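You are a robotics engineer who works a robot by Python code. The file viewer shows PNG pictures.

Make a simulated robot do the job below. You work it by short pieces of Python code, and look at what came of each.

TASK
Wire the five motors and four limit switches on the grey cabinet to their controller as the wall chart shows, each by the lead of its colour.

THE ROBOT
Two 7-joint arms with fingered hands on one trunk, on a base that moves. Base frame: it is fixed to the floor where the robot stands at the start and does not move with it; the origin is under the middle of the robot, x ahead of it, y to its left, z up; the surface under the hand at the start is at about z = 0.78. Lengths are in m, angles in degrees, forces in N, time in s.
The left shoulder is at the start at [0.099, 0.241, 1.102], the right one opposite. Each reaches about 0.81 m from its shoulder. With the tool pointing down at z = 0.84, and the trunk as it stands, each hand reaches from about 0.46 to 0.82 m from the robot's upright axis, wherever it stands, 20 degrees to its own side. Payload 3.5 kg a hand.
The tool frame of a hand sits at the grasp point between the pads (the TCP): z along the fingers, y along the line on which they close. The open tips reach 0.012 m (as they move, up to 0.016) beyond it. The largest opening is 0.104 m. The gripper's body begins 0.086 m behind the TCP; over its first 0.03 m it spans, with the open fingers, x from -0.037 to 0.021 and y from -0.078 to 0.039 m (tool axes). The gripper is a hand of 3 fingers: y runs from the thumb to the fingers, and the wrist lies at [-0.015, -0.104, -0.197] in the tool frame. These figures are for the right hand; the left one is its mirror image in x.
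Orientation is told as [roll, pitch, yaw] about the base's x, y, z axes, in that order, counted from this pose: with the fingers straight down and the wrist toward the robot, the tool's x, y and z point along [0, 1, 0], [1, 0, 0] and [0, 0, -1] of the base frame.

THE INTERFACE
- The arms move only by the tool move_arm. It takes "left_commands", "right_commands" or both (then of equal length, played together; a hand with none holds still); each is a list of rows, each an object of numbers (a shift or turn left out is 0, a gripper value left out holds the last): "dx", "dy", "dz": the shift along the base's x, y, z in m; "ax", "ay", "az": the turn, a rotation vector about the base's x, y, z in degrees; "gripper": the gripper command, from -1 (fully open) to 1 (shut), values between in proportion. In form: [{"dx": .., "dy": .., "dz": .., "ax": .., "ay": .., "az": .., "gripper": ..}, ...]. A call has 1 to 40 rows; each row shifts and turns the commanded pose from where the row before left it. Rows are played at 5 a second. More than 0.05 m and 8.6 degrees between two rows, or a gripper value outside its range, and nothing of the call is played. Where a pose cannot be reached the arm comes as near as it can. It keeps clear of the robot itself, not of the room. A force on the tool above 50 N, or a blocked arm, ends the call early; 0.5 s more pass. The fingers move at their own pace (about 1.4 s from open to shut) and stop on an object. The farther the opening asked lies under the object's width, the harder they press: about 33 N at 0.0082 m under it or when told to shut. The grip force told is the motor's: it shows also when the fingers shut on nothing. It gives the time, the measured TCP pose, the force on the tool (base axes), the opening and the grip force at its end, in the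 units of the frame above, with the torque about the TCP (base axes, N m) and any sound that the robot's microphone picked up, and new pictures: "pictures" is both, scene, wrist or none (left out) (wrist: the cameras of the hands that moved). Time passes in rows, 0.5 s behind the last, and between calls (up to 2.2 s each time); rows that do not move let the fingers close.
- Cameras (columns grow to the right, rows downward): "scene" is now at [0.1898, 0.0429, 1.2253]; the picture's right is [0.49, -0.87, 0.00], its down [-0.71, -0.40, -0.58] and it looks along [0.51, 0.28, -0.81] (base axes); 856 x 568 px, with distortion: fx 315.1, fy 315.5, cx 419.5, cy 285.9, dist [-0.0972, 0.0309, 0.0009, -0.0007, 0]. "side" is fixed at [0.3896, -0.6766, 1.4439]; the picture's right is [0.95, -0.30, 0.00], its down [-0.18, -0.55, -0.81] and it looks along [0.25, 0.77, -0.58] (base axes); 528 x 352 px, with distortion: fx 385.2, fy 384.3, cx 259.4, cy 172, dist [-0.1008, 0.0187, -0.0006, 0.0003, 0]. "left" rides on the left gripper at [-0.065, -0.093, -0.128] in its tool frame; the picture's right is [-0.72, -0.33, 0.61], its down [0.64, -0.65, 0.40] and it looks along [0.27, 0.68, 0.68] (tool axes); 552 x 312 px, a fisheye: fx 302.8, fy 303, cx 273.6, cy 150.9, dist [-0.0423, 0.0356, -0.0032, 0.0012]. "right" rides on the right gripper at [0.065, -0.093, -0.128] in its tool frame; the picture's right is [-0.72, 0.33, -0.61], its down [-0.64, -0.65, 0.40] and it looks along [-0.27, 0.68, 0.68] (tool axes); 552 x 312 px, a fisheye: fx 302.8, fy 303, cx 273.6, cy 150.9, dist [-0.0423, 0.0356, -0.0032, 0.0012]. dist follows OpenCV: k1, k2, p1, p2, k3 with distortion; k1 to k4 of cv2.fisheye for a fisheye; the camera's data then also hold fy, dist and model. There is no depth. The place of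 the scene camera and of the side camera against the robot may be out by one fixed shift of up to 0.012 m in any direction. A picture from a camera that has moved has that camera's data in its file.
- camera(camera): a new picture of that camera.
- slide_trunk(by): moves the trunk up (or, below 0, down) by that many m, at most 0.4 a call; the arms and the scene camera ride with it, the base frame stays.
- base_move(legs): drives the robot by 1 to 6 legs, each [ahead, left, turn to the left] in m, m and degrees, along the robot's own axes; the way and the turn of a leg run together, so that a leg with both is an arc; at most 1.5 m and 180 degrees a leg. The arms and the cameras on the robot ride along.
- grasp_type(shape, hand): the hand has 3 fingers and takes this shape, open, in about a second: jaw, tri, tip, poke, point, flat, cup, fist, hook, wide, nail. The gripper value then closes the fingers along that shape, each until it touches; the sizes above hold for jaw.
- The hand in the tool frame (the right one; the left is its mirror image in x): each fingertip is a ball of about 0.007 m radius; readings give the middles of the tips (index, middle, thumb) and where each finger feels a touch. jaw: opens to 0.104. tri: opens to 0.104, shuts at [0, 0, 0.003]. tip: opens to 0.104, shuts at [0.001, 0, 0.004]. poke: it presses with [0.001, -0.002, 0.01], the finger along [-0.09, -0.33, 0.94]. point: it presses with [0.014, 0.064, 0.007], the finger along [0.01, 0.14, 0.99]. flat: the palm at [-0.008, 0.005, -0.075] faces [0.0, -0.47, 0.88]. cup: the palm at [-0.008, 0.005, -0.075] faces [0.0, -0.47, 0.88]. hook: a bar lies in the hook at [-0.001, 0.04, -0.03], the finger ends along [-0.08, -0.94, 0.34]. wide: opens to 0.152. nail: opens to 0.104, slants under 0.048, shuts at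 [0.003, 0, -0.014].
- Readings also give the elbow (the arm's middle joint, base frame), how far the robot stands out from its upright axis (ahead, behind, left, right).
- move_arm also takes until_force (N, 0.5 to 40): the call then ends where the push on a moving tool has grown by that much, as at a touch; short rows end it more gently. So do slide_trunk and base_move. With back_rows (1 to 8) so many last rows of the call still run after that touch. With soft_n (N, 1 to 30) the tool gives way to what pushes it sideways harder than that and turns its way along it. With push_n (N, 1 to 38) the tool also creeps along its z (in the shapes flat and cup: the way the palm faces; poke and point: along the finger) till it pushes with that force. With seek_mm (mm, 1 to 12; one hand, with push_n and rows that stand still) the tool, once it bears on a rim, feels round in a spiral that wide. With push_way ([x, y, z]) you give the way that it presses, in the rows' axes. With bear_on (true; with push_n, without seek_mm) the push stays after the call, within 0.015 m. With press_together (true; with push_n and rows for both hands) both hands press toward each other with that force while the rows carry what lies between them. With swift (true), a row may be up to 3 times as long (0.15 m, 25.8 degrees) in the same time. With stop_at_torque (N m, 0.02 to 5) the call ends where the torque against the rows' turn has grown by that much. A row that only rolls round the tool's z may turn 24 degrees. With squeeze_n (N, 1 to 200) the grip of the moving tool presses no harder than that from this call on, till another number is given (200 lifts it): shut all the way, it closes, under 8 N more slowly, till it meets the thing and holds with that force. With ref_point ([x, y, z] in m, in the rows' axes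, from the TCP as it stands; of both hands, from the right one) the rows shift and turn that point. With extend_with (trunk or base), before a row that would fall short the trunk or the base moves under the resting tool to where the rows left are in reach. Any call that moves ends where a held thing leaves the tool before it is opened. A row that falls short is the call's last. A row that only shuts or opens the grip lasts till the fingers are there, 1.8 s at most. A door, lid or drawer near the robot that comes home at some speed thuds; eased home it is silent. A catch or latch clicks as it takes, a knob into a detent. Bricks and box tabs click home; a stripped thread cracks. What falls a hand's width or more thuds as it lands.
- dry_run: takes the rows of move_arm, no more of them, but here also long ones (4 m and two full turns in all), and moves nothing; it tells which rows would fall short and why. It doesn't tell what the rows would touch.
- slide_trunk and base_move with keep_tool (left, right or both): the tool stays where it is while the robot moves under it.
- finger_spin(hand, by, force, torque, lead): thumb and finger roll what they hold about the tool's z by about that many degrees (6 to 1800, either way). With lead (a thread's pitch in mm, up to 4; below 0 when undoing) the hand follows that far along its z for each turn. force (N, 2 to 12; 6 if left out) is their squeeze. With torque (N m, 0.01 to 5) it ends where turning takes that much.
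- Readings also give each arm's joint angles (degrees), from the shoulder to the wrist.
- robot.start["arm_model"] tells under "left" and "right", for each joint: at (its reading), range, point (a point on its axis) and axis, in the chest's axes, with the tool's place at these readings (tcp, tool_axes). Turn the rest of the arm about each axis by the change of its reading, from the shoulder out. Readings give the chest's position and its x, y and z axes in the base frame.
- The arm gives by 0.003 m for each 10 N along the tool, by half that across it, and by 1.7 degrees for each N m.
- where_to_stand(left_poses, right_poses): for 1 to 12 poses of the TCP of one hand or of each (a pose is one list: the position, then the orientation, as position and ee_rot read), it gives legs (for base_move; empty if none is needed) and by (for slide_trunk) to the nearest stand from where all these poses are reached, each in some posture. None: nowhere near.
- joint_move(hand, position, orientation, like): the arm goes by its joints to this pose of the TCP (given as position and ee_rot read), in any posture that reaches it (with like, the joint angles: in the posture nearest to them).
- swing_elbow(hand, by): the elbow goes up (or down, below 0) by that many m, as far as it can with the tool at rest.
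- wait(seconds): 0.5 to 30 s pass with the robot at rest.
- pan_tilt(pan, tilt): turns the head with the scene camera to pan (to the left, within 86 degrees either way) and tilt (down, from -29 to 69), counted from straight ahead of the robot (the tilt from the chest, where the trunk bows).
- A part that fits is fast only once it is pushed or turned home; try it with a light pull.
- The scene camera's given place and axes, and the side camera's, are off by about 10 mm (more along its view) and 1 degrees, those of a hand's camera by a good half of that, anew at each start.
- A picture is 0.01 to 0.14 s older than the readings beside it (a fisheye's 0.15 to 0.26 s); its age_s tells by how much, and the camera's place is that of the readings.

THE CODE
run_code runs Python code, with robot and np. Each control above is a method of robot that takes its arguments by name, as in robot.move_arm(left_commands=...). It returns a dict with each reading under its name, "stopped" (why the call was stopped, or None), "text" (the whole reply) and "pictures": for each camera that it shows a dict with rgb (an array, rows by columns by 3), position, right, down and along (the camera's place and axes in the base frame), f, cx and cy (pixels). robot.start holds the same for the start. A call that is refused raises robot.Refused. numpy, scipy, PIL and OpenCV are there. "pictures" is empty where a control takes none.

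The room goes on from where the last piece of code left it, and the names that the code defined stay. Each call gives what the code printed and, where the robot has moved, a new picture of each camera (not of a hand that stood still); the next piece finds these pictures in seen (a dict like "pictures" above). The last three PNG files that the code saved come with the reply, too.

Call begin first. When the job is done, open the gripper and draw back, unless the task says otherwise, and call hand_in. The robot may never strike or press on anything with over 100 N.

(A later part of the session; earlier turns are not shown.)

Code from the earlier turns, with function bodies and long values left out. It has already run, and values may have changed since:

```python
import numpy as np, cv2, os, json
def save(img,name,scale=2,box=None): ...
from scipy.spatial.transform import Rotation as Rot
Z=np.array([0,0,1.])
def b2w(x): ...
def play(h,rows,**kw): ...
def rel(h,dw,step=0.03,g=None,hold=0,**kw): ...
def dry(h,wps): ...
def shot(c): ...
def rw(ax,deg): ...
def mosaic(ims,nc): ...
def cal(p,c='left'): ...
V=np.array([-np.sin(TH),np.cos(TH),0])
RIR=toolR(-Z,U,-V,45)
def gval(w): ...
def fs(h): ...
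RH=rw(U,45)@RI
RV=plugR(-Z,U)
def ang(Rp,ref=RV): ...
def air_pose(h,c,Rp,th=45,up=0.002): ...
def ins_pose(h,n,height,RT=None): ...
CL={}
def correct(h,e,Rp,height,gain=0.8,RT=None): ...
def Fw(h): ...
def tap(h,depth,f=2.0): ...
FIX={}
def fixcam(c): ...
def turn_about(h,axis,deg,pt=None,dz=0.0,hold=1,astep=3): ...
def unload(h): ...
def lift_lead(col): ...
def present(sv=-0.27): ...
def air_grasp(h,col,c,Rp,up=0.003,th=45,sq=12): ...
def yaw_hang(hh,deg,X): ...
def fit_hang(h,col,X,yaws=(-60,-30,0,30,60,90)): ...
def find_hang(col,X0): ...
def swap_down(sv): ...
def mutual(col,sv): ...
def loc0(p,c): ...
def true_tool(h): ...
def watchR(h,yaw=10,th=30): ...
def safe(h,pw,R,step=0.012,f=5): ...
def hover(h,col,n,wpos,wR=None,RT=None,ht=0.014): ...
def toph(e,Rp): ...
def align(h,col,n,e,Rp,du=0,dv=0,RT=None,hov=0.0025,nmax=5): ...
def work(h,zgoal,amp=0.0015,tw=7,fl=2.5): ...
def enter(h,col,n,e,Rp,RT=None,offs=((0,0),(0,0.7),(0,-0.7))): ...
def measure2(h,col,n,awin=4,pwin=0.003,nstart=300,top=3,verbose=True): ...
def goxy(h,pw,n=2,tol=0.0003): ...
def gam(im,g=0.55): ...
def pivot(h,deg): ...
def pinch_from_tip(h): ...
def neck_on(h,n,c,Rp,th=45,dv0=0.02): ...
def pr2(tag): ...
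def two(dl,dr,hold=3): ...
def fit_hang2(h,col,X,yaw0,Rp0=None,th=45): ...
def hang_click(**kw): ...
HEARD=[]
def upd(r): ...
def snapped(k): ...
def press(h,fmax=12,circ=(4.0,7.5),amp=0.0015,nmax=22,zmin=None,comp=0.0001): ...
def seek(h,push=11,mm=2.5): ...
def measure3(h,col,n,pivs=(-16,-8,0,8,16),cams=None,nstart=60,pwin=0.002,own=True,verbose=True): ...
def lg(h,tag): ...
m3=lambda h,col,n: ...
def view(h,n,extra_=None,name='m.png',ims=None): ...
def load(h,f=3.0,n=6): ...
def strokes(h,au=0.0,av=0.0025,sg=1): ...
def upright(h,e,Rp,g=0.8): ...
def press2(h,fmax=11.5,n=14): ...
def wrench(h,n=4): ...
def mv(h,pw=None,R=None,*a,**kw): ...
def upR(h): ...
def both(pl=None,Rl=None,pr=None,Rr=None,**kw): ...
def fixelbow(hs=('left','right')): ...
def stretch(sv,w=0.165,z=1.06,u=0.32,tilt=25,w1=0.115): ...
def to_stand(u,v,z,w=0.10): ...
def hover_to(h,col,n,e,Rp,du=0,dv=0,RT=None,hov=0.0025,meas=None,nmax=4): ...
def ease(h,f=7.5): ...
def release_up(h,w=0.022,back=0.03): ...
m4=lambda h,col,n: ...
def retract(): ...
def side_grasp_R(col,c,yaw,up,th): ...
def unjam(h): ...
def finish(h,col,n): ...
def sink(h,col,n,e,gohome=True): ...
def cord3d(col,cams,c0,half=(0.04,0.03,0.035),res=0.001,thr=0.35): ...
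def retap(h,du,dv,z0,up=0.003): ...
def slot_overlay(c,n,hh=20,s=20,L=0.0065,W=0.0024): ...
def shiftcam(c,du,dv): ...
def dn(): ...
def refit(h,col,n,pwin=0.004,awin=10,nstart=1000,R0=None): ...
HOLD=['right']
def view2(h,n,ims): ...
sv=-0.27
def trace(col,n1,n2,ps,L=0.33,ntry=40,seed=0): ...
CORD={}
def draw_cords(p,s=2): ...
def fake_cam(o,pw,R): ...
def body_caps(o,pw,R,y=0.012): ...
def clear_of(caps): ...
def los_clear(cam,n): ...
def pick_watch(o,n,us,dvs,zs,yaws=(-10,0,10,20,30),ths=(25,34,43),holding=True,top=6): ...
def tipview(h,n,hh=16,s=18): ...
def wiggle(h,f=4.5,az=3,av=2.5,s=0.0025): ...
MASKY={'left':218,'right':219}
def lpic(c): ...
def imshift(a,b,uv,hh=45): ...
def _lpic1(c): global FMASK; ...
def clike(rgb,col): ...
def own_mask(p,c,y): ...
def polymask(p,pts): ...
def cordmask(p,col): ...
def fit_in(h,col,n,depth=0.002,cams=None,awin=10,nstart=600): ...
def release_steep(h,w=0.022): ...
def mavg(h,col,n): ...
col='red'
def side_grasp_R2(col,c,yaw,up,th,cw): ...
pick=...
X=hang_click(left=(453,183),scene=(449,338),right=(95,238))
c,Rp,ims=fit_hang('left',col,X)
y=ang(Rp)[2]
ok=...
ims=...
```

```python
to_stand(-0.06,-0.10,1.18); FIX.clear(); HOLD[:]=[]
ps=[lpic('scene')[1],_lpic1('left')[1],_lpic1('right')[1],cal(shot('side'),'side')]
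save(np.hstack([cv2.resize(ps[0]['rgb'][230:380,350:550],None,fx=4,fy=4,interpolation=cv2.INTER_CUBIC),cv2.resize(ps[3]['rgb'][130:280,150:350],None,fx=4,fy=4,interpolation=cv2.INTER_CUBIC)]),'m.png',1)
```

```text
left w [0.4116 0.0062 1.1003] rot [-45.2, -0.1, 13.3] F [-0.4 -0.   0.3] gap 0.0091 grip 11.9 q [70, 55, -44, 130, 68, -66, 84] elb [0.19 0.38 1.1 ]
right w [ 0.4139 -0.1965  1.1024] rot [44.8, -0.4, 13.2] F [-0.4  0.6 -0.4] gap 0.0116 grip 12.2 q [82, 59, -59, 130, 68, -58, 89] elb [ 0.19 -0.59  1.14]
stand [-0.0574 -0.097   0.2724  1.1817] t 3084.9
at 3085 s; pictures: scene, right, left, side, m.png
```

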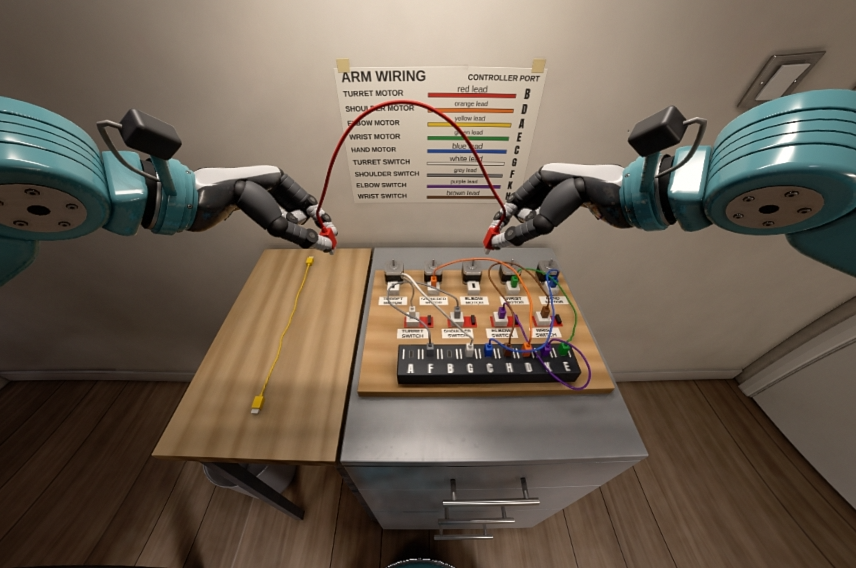

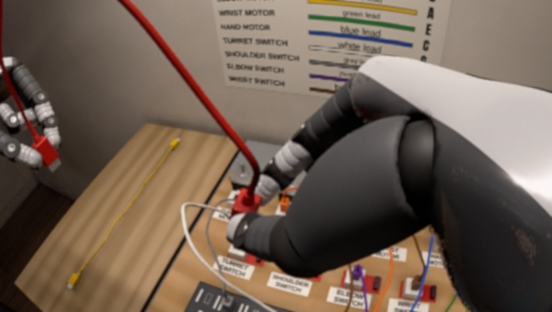

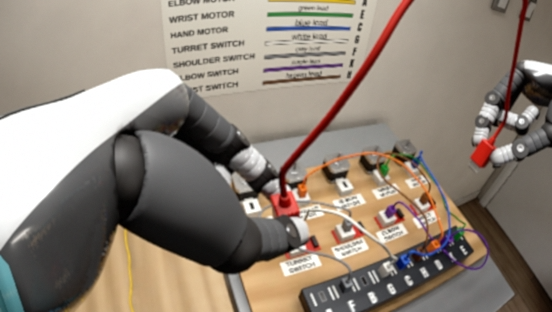

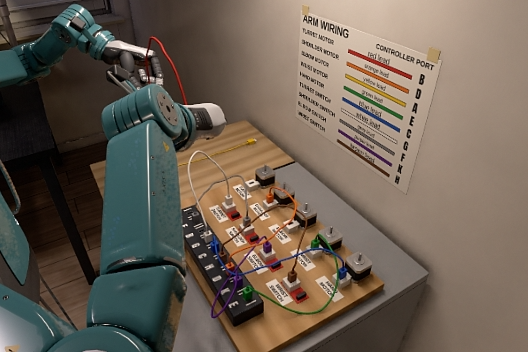

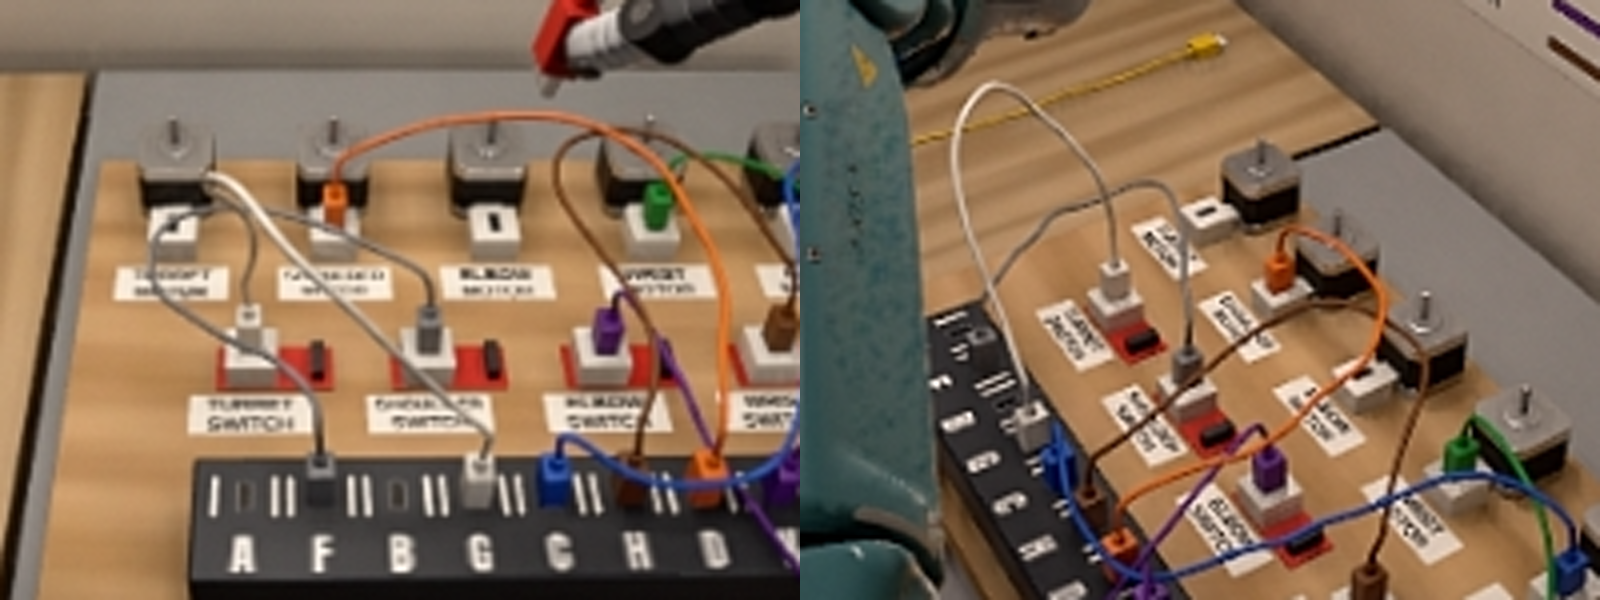

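```python
def manual(n1,n2,a,b,L=0.35):
    pa=dict(ps[0]); pa['pm']=polymask(pa,np.array(a)/4+[350,230]); pb=dict(ps[3]); pb['pm']=polymask(pb,(np.array(b)-[800,0])/4+[150,130]); return trace('manual',n1,n2,[pa,pb],L=L,ntry=30)
CORD['white']=manual('ts','G',[(245,305),(252,240),(240,205),(210,178),(235,183),(290,245),(400,350),(485,425),(483,455)],[(1113,265),(1108,195),(1070,135),(1020,92),(990,86),(960,120),(960,190),(990,280),(1030,400)])
CORD['grey']=manual('F','ss',[(320,455),(312,400),(270,355),(180,315),(155,265),(170,222),(220,205),(300,212),(380,245),(428,275),(430,310)],[(980,325),(990,285),(1025,245),(1060,210),(1110,197),(1150,182),(1180,210),(1187,280),(1187,345)])
for cc,n1,n2 in(('blue','C','hm'),('orange','sm','D'),('brown','ws','H')): CORD[cc]=trace(cc,n1,n2,[ps[0],ps[1],ps[3]],ntry=25)
RT=rw(V,-4)@RV
for h_,n_,rt in(('left','tm',RT),('right','B',None)):
    pw,R=ins_pose(h_,n_,0.0,rt); print(h_,n_,pw.round(4),clear_of(body_caps(h_,pw,R)))
WL=pick_watch('right','tm',(-0.06,-0.04,-0.02,0.0,0.015),(0.065,0.08,0.10),(0.90,0.915,0.93,0.945),yaws=(-20,-10,0,10,20),top=8)
WL=pick_watch('left','B',(-0.06,-0.045,-0.03,0.0),(0.075,0.09,0.11),(0.885,0.90,0.915),yaws=(-20,-10,0,10,20),holding=False,top=5)
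```

```text
manual [11, 11, 11] len 0.357
[[531.0, -88.0, 877.0], [521.0, -83.0, 935.0], [478.0, -75.0, 982.0], [447.0, -93.0, 990.0], [434.0, -118.0, 972.0], [431.0, -140.0, 942.0], [433.0, -167.0, 909.0], [429.0, -185.0, 882.0]]
manual [14, 15, 16] len 0.331
[[432.0, -119.0, 878.0], [443.0, -115.0, 887.0], [449.0, -109.0, 892.0], [464.0, -96.0, 890.0], [493.0, -66.0, 879.0], [537.0, -43.0, 871.0], [576.0, -75.0, 876.0], [549.0, -149.0, 866.0]]
blue [20, 21, 21] len 0.350
[[428.0, -225.0, 874.0], [432.0, -226.0, 872.0], [430.0, -230.0, 871.0], [418.0, -257.0, 864.0], [421.0, -302.0, 865.0], [469.0, -341.0, 880.0], [559.0, -355.0, 891.0], [611.0, -387.0, 871.0]]
orange [15, 15, 17] len 0.359
[[618.0, -135.0, 865.0], [623.0, -169.0, 885.0], [616.0, -239.0, 900.0], [569.0, -284.0, 907.0], [516.0, -299.0, 905.0], [485.0, -299.0, 899.0], [465.0, -293.0, 898.0], [438.0, -291.0, 883.0]]
brown [25, 25, 29] len 0.312
[[504.0, -333.0, 856.0], [450.0, -275.0, 873.0], [424.0, -252.0, 913.0], [420.0, -246.0, 921.0], [419.0, -229.0, 925.0], [421.0, -219.0, 921.0], [435.0, -251.0, 878.0], [432.0, -261.0, 868.0]]
left tm [ 0.6156 -0.0393  0.8445] {'blue': 237, 'orange': 82, 'brown': 245, 'grey': 24, 'white': 70}
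right B [ 0.4241 -0.1597  0.8653] {'blue': 27, 'orange': 62, 'brown': -22, 'grey': 29, 'white': 7}
(252, [0.632, -0.108, 0.9], 10, 34, [209.0, 266.0], np.float64(0.245), 51, 22, {'blue': 80, 'orange': 26, 'brown': 114, 'grey': 37, 'white': 71}, {'blue': 186, 'orange': 50, 'brown': 168, 'grey': 24, 'white': 64})
(254, [0.617, -0.123, 0.9], 0, 34, [197.0, 259.0], np.float64(0.253), 48, 31, {'blue': 80, 'orange': 18, 'brown': 86, 'grey': 30, 'white': 61}, {'blue': 169, 'orange': 54, 'brown': 145, 'grey': 16, 'white': 53})
(254, [0.632, -0.123, 0.9], 10, 34, [196.0, 260.0], np.float64(0.254), 48, 31, {'blue': 74, 'orange': 21, 'brown': 111, 'grey': 42, 'white': 78}, {'blue': 182, 'orange': 46, 'brown': 166, 'grey': 25, 'white': 66})
(258, [0.617, -0.108, 0.9], 0, 34, [212.0, 263.0], np.float64(0.245), 51, 18, {'blue': 88, 'orange': 22, 'brown': 82, 'grey': 25, 'white': 54}, {'blue': 173, 'orange': 58, 'brown': 148, 'grey': 16, 'white': 51})
(259, [0.617, -0.123, 0.9], 10, 34, [206.0, 246.0], np.float64(0.257), 47, 21, {'blue': 73, 'orange': 19, 'brown': 106, 'grey': 31, 'white': 65}, {'blue': 173, 'orange': 49, 'brown': 153, 'grey': 20, 'white': 60})
(260, [0.617, -0.123, 0.9], 0, 25, [216.0, 270.0], np.float64(0.255), 44, 18, {'blue': 50, 'orange': 5, 'brown': 73, 'grey': 29, 'white': 62}, {'blue': 158, 'orange': 48, 'brown': 136, 'grey': 15, 'white': 55})
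(260, [0.632, -0.123, 0.9], 20, 34, [204.0, 246.0], np.float64(0.258), 47, 20, {'blue': 74, 'orange': 20, 'brown': 122, 'grey': 43, 'white': 82}, {'blue': 183, 'orange': 41, 'brown': 177, 'grey': 29, 'white': 72})
(262, [0.632, -0.143, 0.9], 0, 34, [171.0, 268.0], np.float64(0.262), 46, 58, {'blue': 70, 'orange': 9, 'brown': 100, 'grey': 48, 'white': 85}, {'blue': 172, 'orange': 46, 'brown': 154, 'grey': 21, 'white': 62})
(225, [0.427, -0.08, 0.885], -20, 34, [361.0, 267.0], np.float64(0.223), 49, 42, {'blue': 128, 'orange': 179, 'brown': 127, 'grey': 21, 'white': 70}, {'blue': 69, 'orange': 135, 'brown': 93, 'grey': 22, 'white': 37})
(229, [0.427, -0.08, 0.885], -10, 34, [357.0, 252.0], np.float64(0.229), 47, 33, {'blue': 130, 'orange': 176, 'brown': 129, 'grey': 19, 'white': 67}, {'blue': 69, 'orange': 135, 'brown': 94, 'grey': 19, 'white': 37})
(231, [0.427, -0.065, 0.885], -20, 34, [378.0, 268.0], np.float64(0.231), 46, 59, {'blue': 143, 'orange': 184, 'brown': 141, 'grey': 31, 'white': 81}, {'blue': 69, 'orange': 135, 'brown': 94, 'grey': 20, 'white': 37})
(234, [0.427, -0.08, 0.885], 0, 34, [350.0, 238.0], np.float64(0.234), 46, 29, {'blue': 132, 'orange': 172, 'brown': 131, 'grey': 18, 'white': 60}, {'blue': 69, 'orange': 135, 'brown': 94, 'grey': 16, 'white': 37})
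(235, [0.427, -0.08, 0.885], -20, 43, [375.0, 256.0], np.float64(0.219), 54, 54, {'blue': 128, 'orange': 179, 'brown': 127, 'grey': 21, 'white': 67}, {'blue': 69, 'orange': 135, 'brown': 91, 'grey': 24, 'white': 37})
at 3085 s; pictures: none, as the robot has not moved
```

```python
del CORD['brown']
h='left'; o='right'; n='tm'; FIX.clear()
pw,R=ins_pose(h,n,0.012,RT); pwo=np.array([0.618,-0.125,0.905]); Ro=watchR(o,3,34)
print(dry(o,[(pwo+[0,-0.02,0.13],Ro),(pwo,Ro)])['text'][:80],dry(h,[(pw+[0,0,0.18],R),(pw,R)])['text'][:80])
both(pw+[-0.01,0.01,0.20],R,pwo+[-0.01,-0.02,0.15],Ro,step=0.015,astep=4)
both(pw+[0,0,0.06],R,pwo+[0,0,0.05],Ro,step=0.010,astep=4)
print(safe(o,pwo+[0,0,0.02],Ro,f=3),safe(h,pw+[0,0,0.025],R,f=3),safe(o,pwo,Ro,f=3),safe(h,pw,R,f=3)); upd(robot.wait(seconds=0.6)); fixcam(o)
HOLD[:]=['left']; MASKY['left']=214
e,Rp,ims=measure3(h,col,n,pivs=(-8,0,8),pwin=0.003,nstart=150); e2,Rp2,ims2=refit(h,col,n,pwin=0.002,nstart=500); view(h,n,ims=ims); save(tipview(h,n),'a.png',0.7)
```

```text
every row is in reach
right fingertips at the last pose, as now bent (base frame every row is in reach
left fingertips at the last pose, as now bent (base frame)
True True True True
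fix right 1 [-0.2 -0.2 -0.2]
left tm tip [-0.7  2.2 10.1] top [-4.1  1.2 40.4] ang [ 1.8 -6.4 -0.1] pinch 21.1 [-1, 5, 27] [(0.254, 1.8), (0.252, 2.1), (0.243, 2.0)]
refit tip [0.2 3.5 9. ] ang [ 2.7 -7.6 -0.5] pinch 22.4 [0.307, 0.307, 0.306, 0.306]
at 3098 s; pictures: scene, right, left, side, m.png, a.png
```

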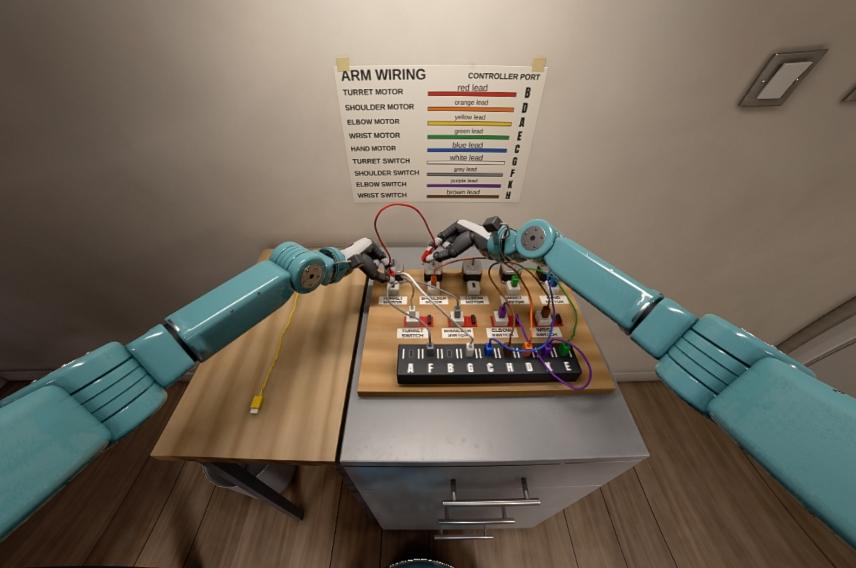

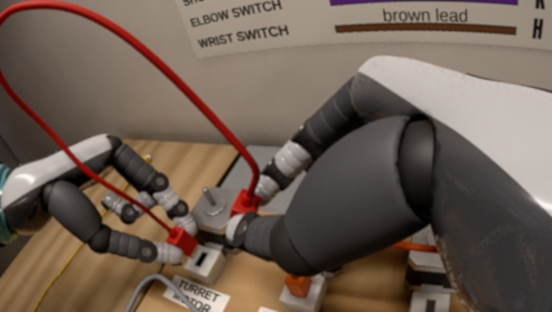

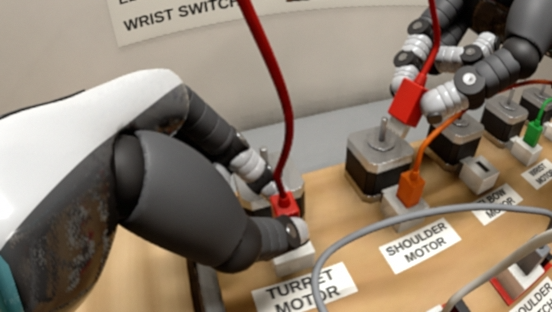

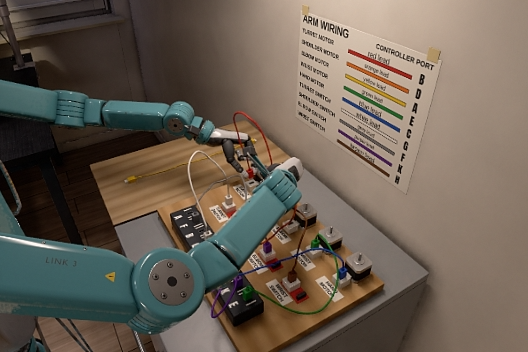

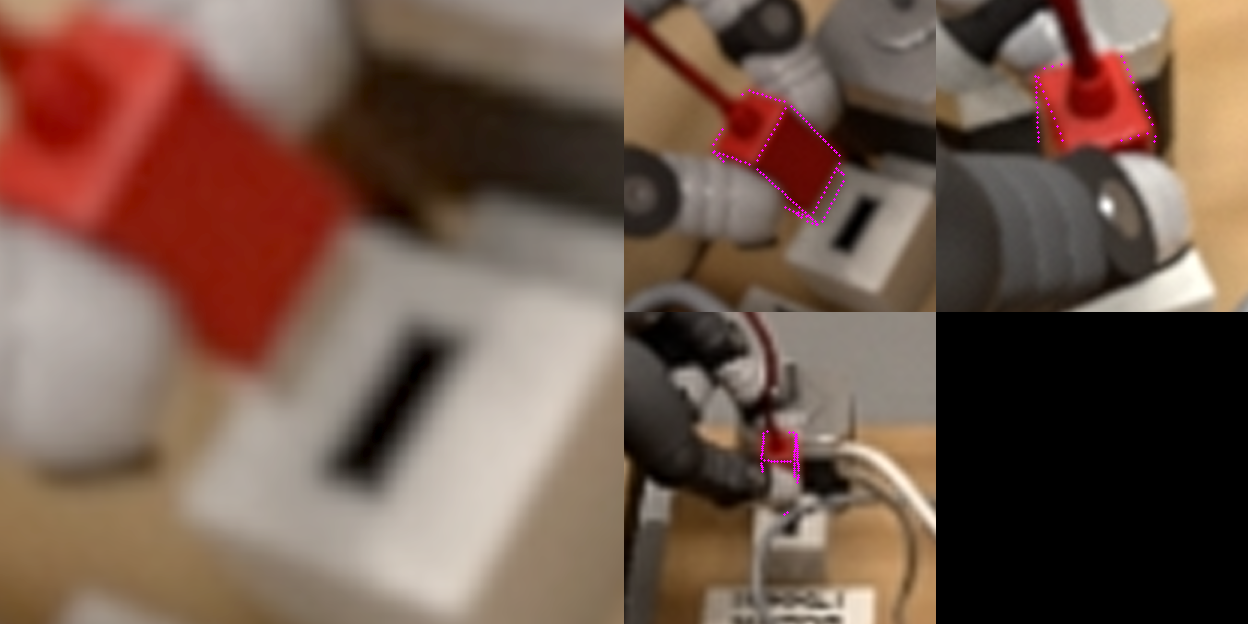

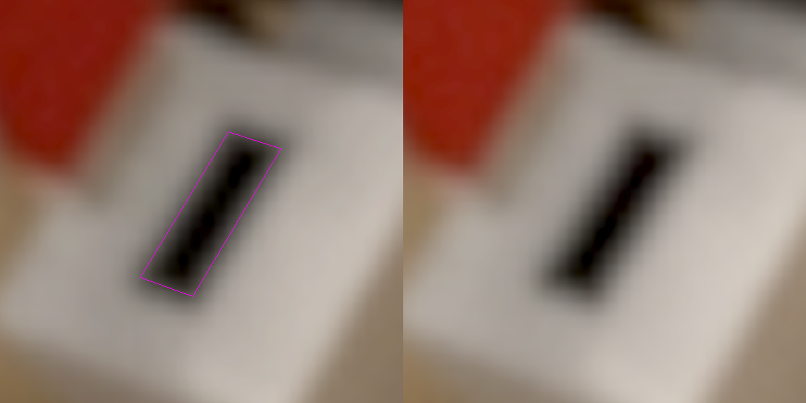

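```python
RT=rw(V,-3)@RV
e=(e+e2)/2; Rp=Rot.from_matrix(np.array([Rp,Rp2])).mean().as_matrix()
correct(h,e*[0.9,0.9,1],Rp,0.003,gain=0.8,RT=RT); upd(robot.wait(seconds=0.5)); print(Fw(h).round(1))
e,Rp,ims=mavg(h,col,n); view(h,n,ims=ims); save(tipview(h,n),'a.png',0.7)
```

```text
[ 0.3 -0.2 -0.1]
left tm tip [-0.9 -0.3  3.3] top [-2.1  0.1 33.8] ang [-0.9 -2.2  1. ] pinch 23.0 [-1, 6, 27] [(0.245, -0.9), (0.245, -0.7)]
refit tip [0.7 1.1 2.7] ang [ 0.7 -4.7 -1. ] pinch 23.4 [0.294, 0.294, 0.293, 0.293]
at 3100 s; pictures: scene, left, side, m.png, a.png
```

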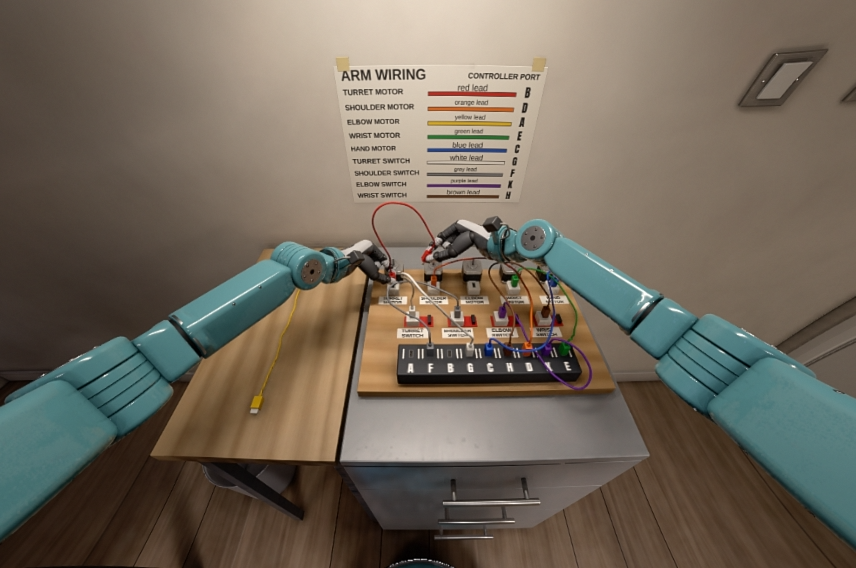

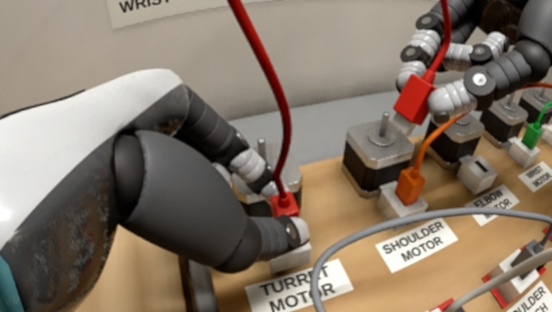

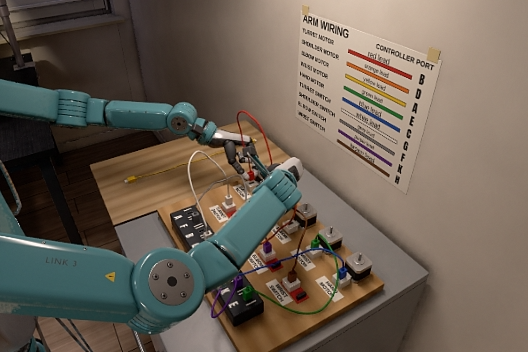

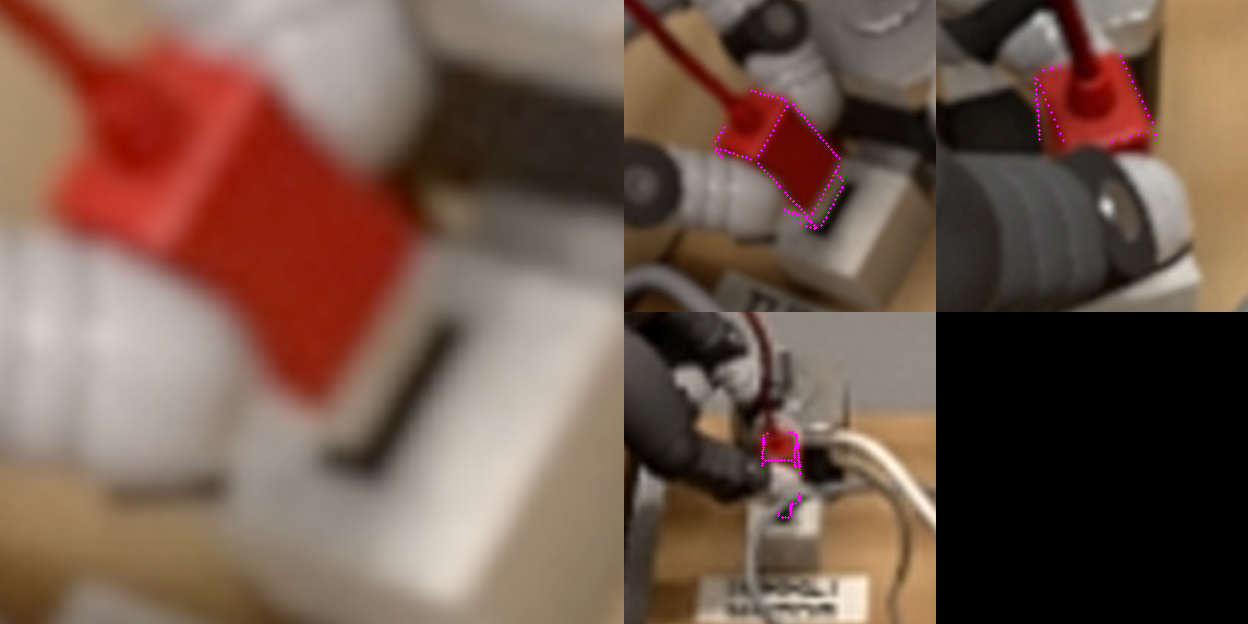

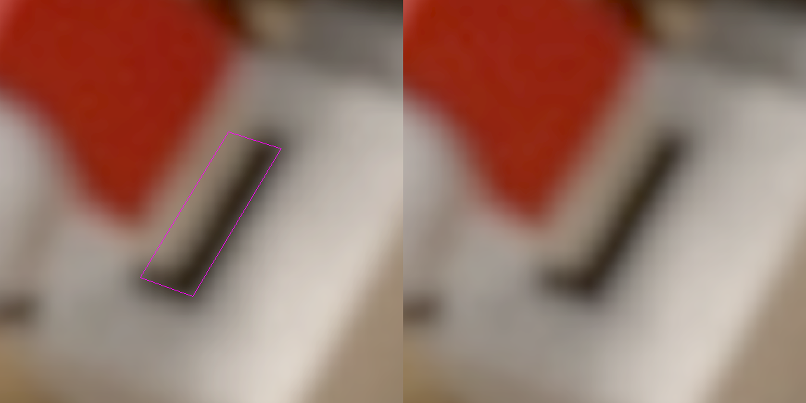

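```python
d,s_=tap(h,0.011,2.5); load(h,2.8); lg(h,'tap %.1f'%(d*1e3)); e,Rp,ims=mavg(h,col,n); view(h,n,ims=ims); save(tipview(h,n),'a.png',0.7); wrench(h,2)
```

```text
tap 6.0 [617.7 -41.4 842.1] F [-0.2  0.8  3.3] Tz 0.01
left tm tip [ 0.   0.8 -2.7] top [-1.3 -1.2 27.7] ang [ 3.8 -2.5 -0.3] pinch 20.6 [-1, 5, 27] [(0.138, 3.8), (0.134, 3.9)]
refit tip [ 0.6  1.8 -3.2] ang [ 4.4 -3.8 -1.4] pinch 22.1 [0.244, 0.243, 0.241, 0.233]
F [0.1 0.7 3. ] T [-0.005  0.001  0.01 ] load at (u,v) mm [-1. -6.]
at 3105 s; pictures: scene, left, side, m.png, a.png
```

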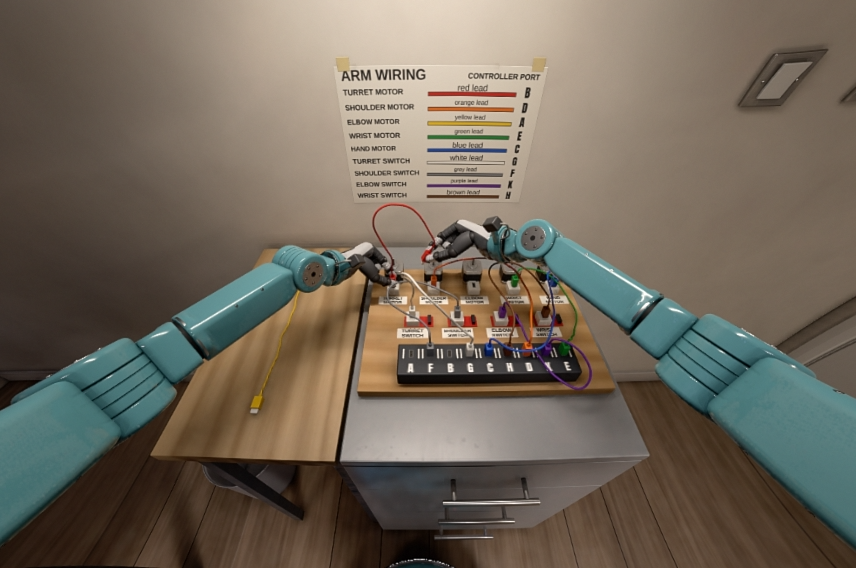

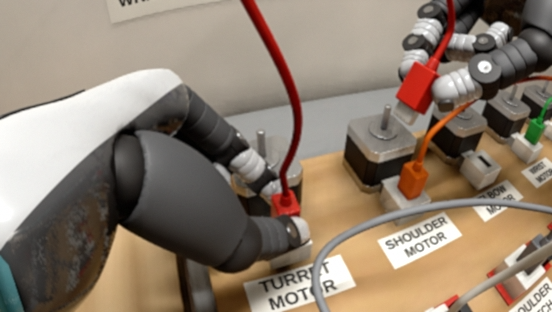

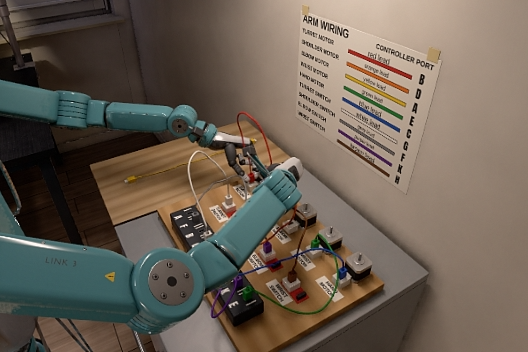

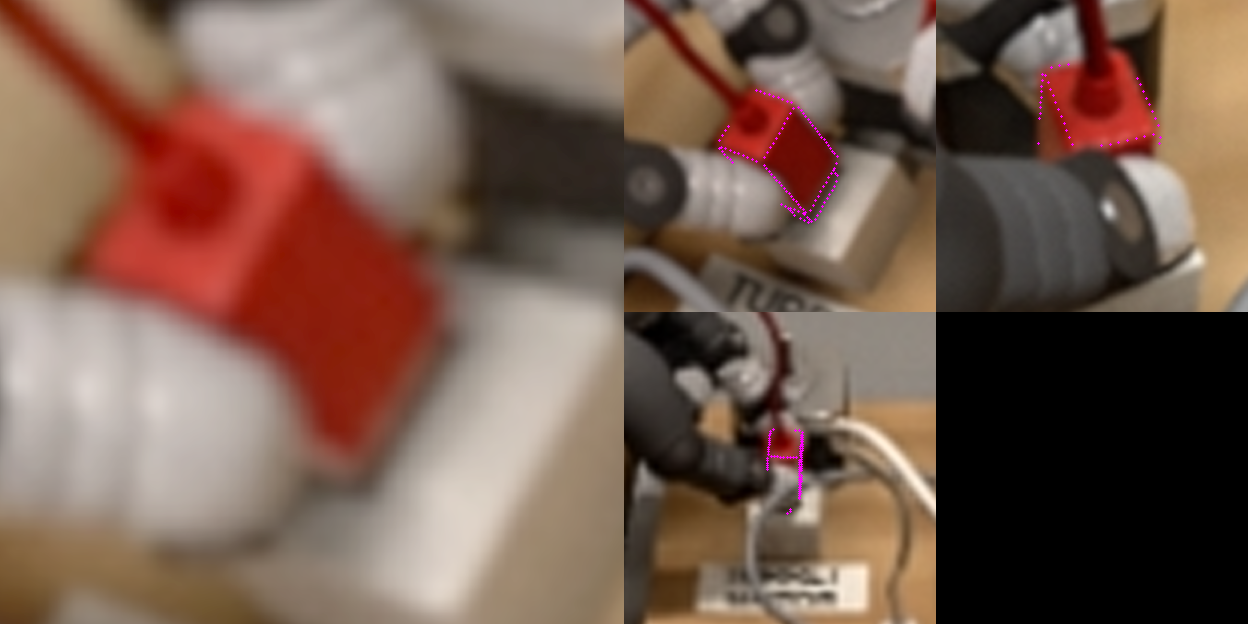

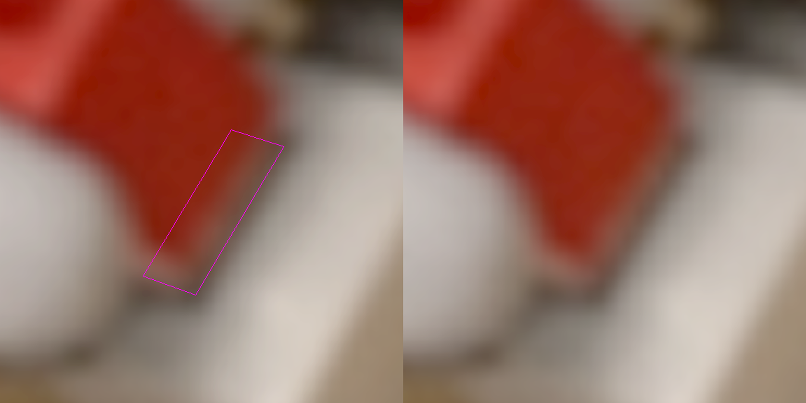

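```python
k=len(HEARD); rel(h,(0,0.0014,0),hold=3); wiggle(h,4.5,az=3,av=2,s=0.002); e,Rp,ims=fit_in(h,col,n,0.004); wrench(h,2); fs(h)
view(h,n,ims=ims)
```

```text
strokes [[0.6, -0.3, 3.9], [-0.2, 1.0, 5.4], [-0.4, 0.1, 4.0]]
[[0.7, -0.4, 3.7], [1.0, 0.0, 4.8]]
wiggle [616.5 -40.9 840.4] F [-0.6 -0.1  5.4] Tz 0.01
in-slot tip [ 0.4  0.1 -4.2] ang [-0.7 -5.5 -1.6] pinch 21.2 [0.247, 0.246, 0.245]
F [-0.4  0.1  5.5] T [-0.014  0.029 -0.01 ] load at (u,v) mm [-4. -3.]
left p [ 0.6165 -0.0409  0.8404] F [-0.3  0.   5.2] gap 0.0085 grip 12.4 tips [-0.0015, 0.0102, 0.0034] [-0.0001, -0.0144, 0.0028] touch [[-0.0013, 0.0055, 0.0037], None, [-0.0001, -0.0093, 0.0031]]
at 3119 s; pictures: scene, side, m.png
```

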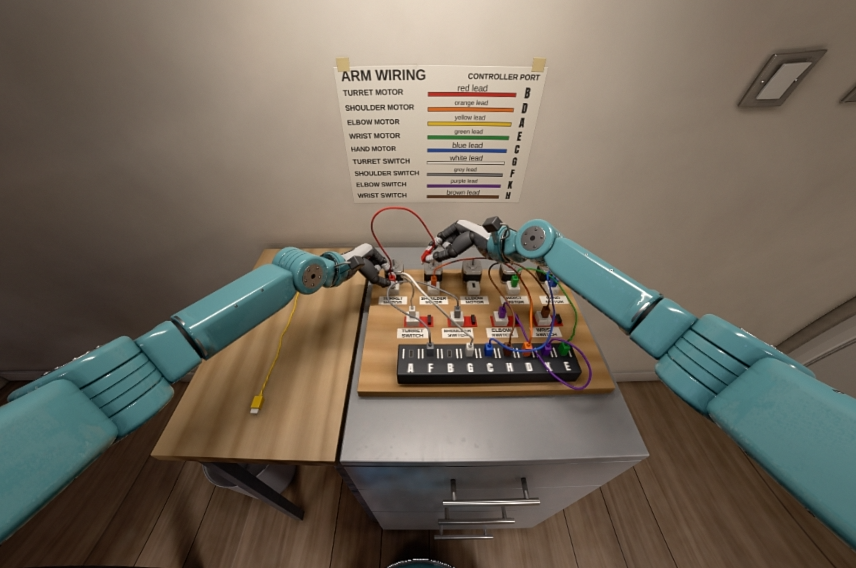

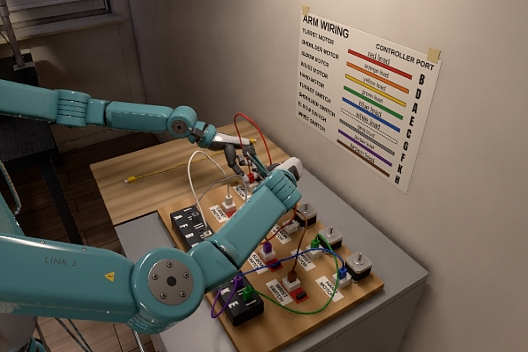

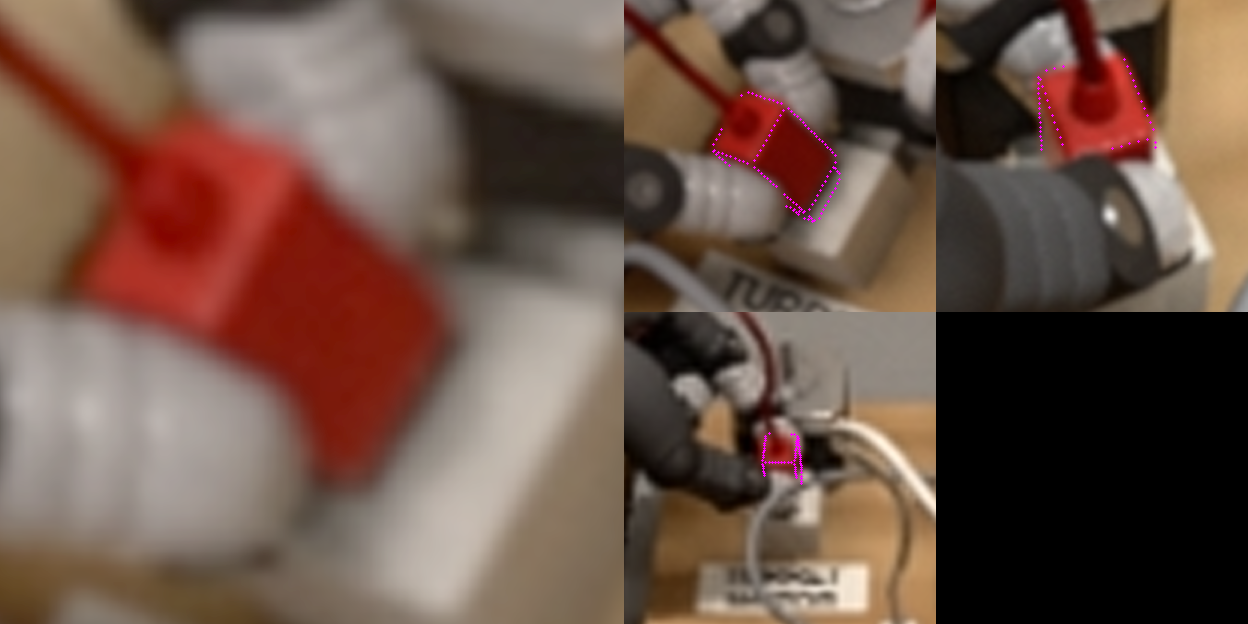

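```python
turn_about(h,V,2,hold=3); lg(h,'V'); sn=press2(h,fmax=8.5); wrench(h,2); e,Rp,ims=fit_in(h,col,n,0.005); fs(h)
view(h,n,ims=ims)
```

```text
V [616.9 -40.8 840.6] F [-1.5  0.3  5.6] Tz 0.02
press [(0.1, 6.9), (-0.1, 8.4), (0.0, 9.8)] [-0.6  0.5  9.8]
F [-0.8  0.4  9.1] T [ 0.011 -0.085  0.02 ] load at (u,v) mm [11.  0.]
in-slot tip [ 0.6  0.  -4.2] ang [-0.6 -7.  -2.3] pinch 21.3 [0.217, 0.216, 0.213]
left p [ 0.6161 -0.0405  0.8406] F [-0.8  0.4  9. ] gap 0.009 grip 12.1 tips [-0.0015, 0.0102, 0.0034] [-0.0001, -0.0144, 0.0028] touch [[-0.0003, 0.0088, 0.0033], None, [-0.0003, -0.0086, 0.0023]]
at 3124 s; pictures: scene, side, m.png
```

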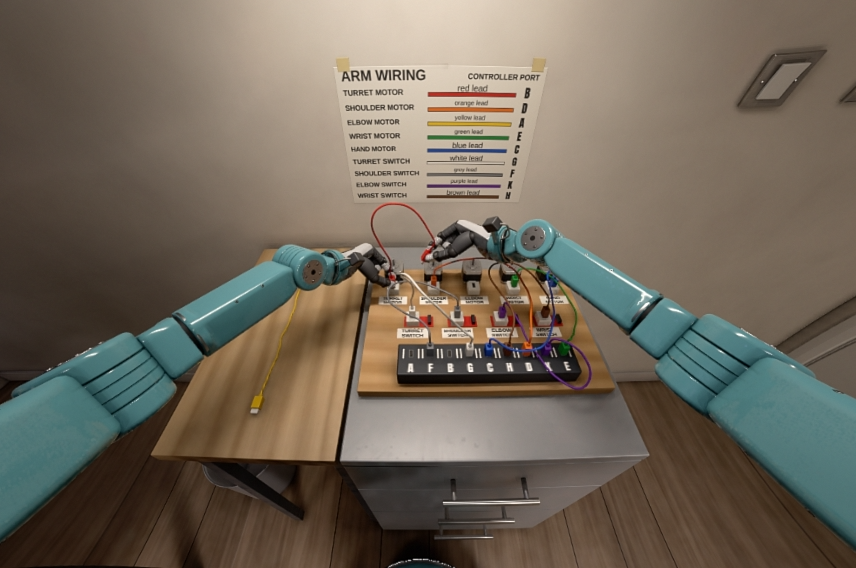

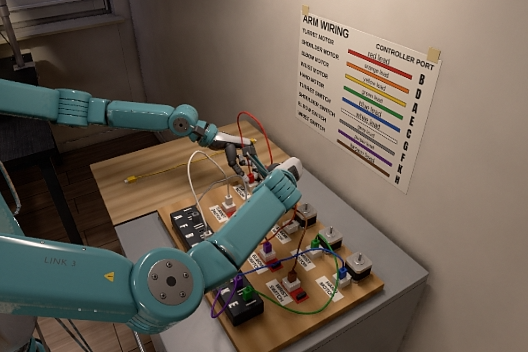

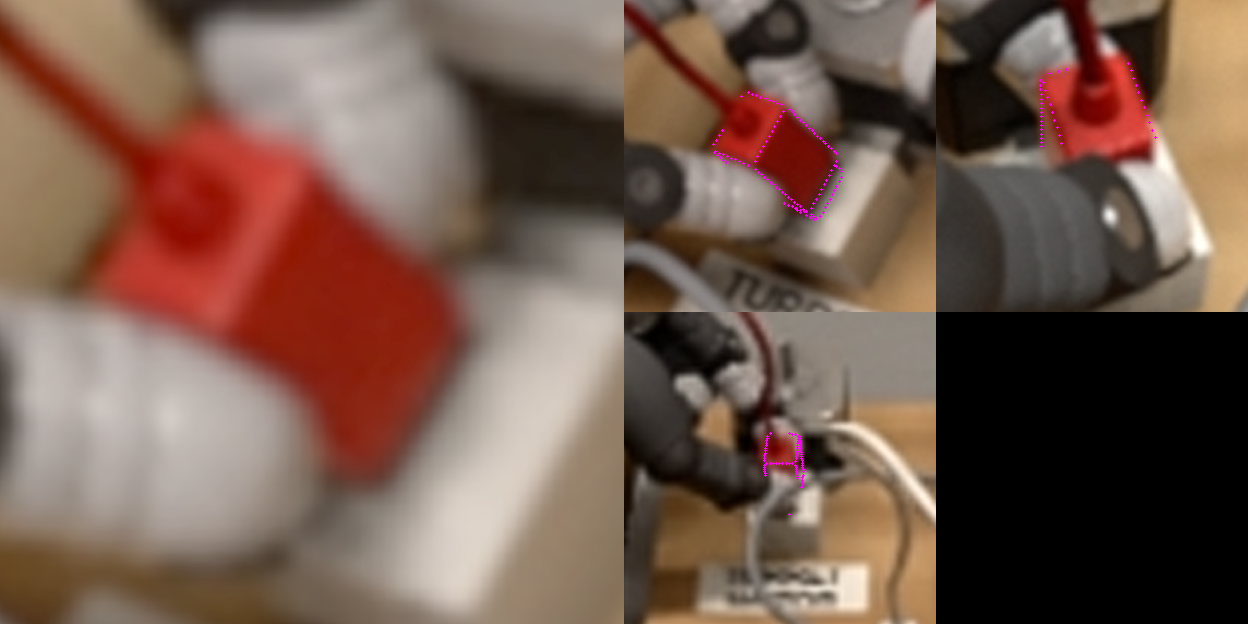

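```python
unload(h); lg(h,'unloaded'); play(h,[{'gripper':gval(0.019)},{'dx':0.}]); fs(h)
rel(h,(0.0,0,0.0045),step=0.002,hold=3); lg(h,'up'); HOLD[:]=[]
e,Rp,ims=fit_in(h,col,n,0.004); view(h,n,ims=ims)
```

```text
unloaded [615.9 -40.4 841.1] F [ 1.5 -0.8  0.8] Tz 0.02
left p [ 0.6135 -0.0412  0.8408] F [-2.5  0.5  1.8] gap 0.0184 grip 0.1 tips [-0.0011, 0.0118, 0.0032] [0.0001, -0.0167, 0.0032] touch [[0.001, 0.0215, -0.002], None, None]
up [613.  -40.  845.1] F [-5.5 -0.6  0.9] Tz -0.02
in-slot tip [ 0.7  0.2 -3.2] ang [ -1.2 -12.4  -1.1] pinch 25.1 [0.165, 0.161, 0.159]
at 3129 s; pictures: scene, left, side, m.png
```

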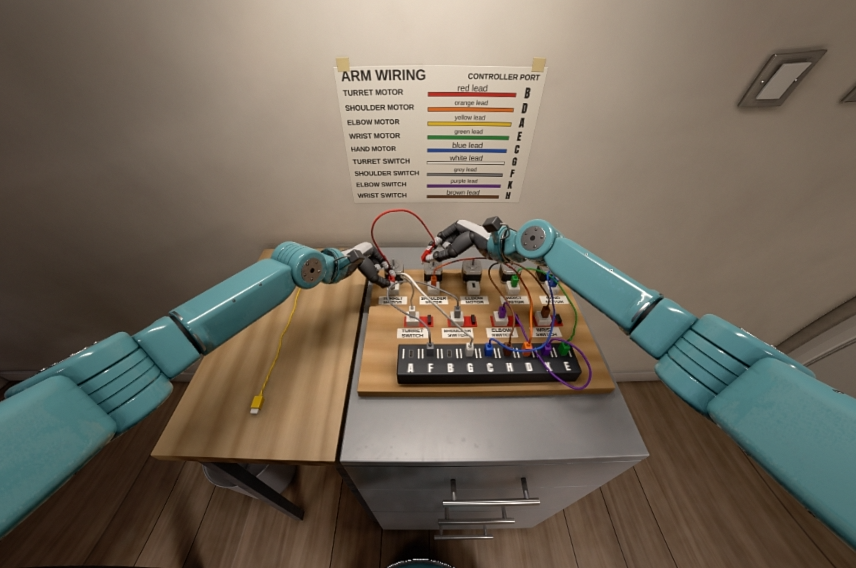

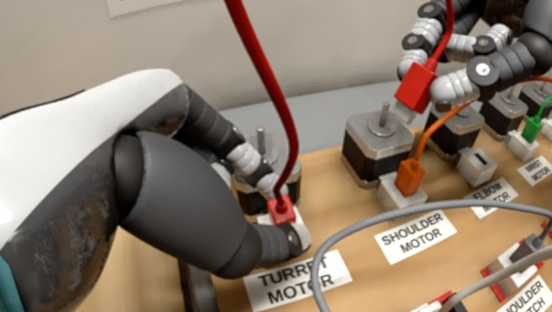

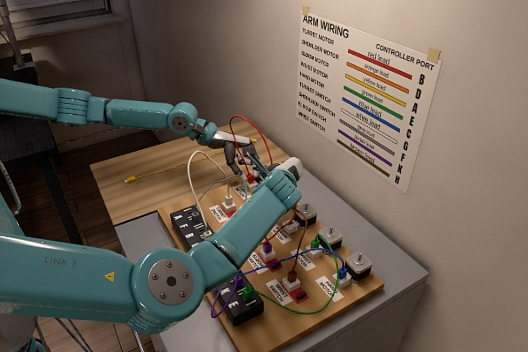

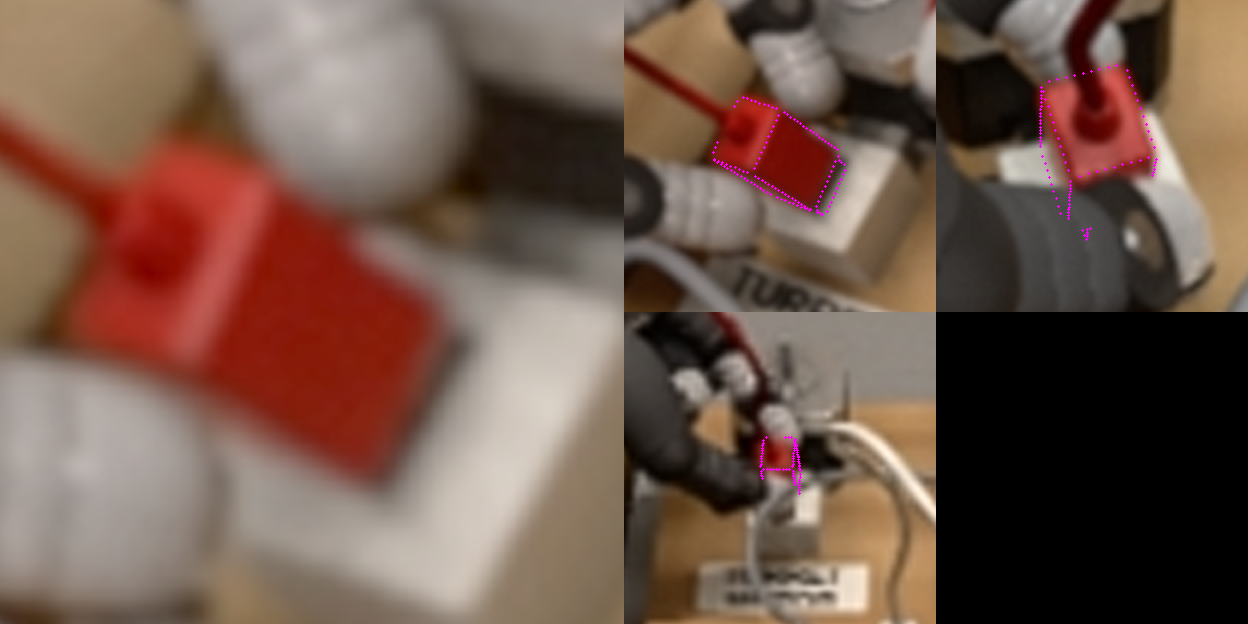

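```python
play(h,[{'gripper':1.0},{'dx':0.},{'dx':0.}],squeeze_n=6); fs(h); play(h,[{'gripper':1.0},{'dx':0.}],squeeze_n=12); fs(h)
HOLD[:]=['left']; MASKY['left']=212
e,Rp,ims=fit_in(h,col,n,0.0035); view(h,n,ims=ims)
```

```text
left p [ 0.6163 -0.0401  0.8451] F [-1.1  0.1  0.4] gap 0.006 grip 6.0 tips [0.0001, 0.0118, 0.0047] [0.0, -0.0132, 0.0028] touch [[0.0, 0.0065, 0.0057], None, [-0.0003, -0.0075, 0.0031]]
left p [ 0.6163 -0.0401  0.8451] F [0.3 0.3 0.2] gap 0.0054 grip 11.8 tips [-0.0012, 0.0105, 0.0049] [0.0, -0.0132, 0.0028] touch [[0.0003, 0.0068, 0.0042], None, [0.0, -0.0083, 0.003]]
in-slot tip [ 0.2  0.1 -3.3] ang [-3.  -4.3  2. ] pinch 24.9 [0.234, 0.232, 0.231]
at 3131 s; pictures: scene, left, side, m.png
```

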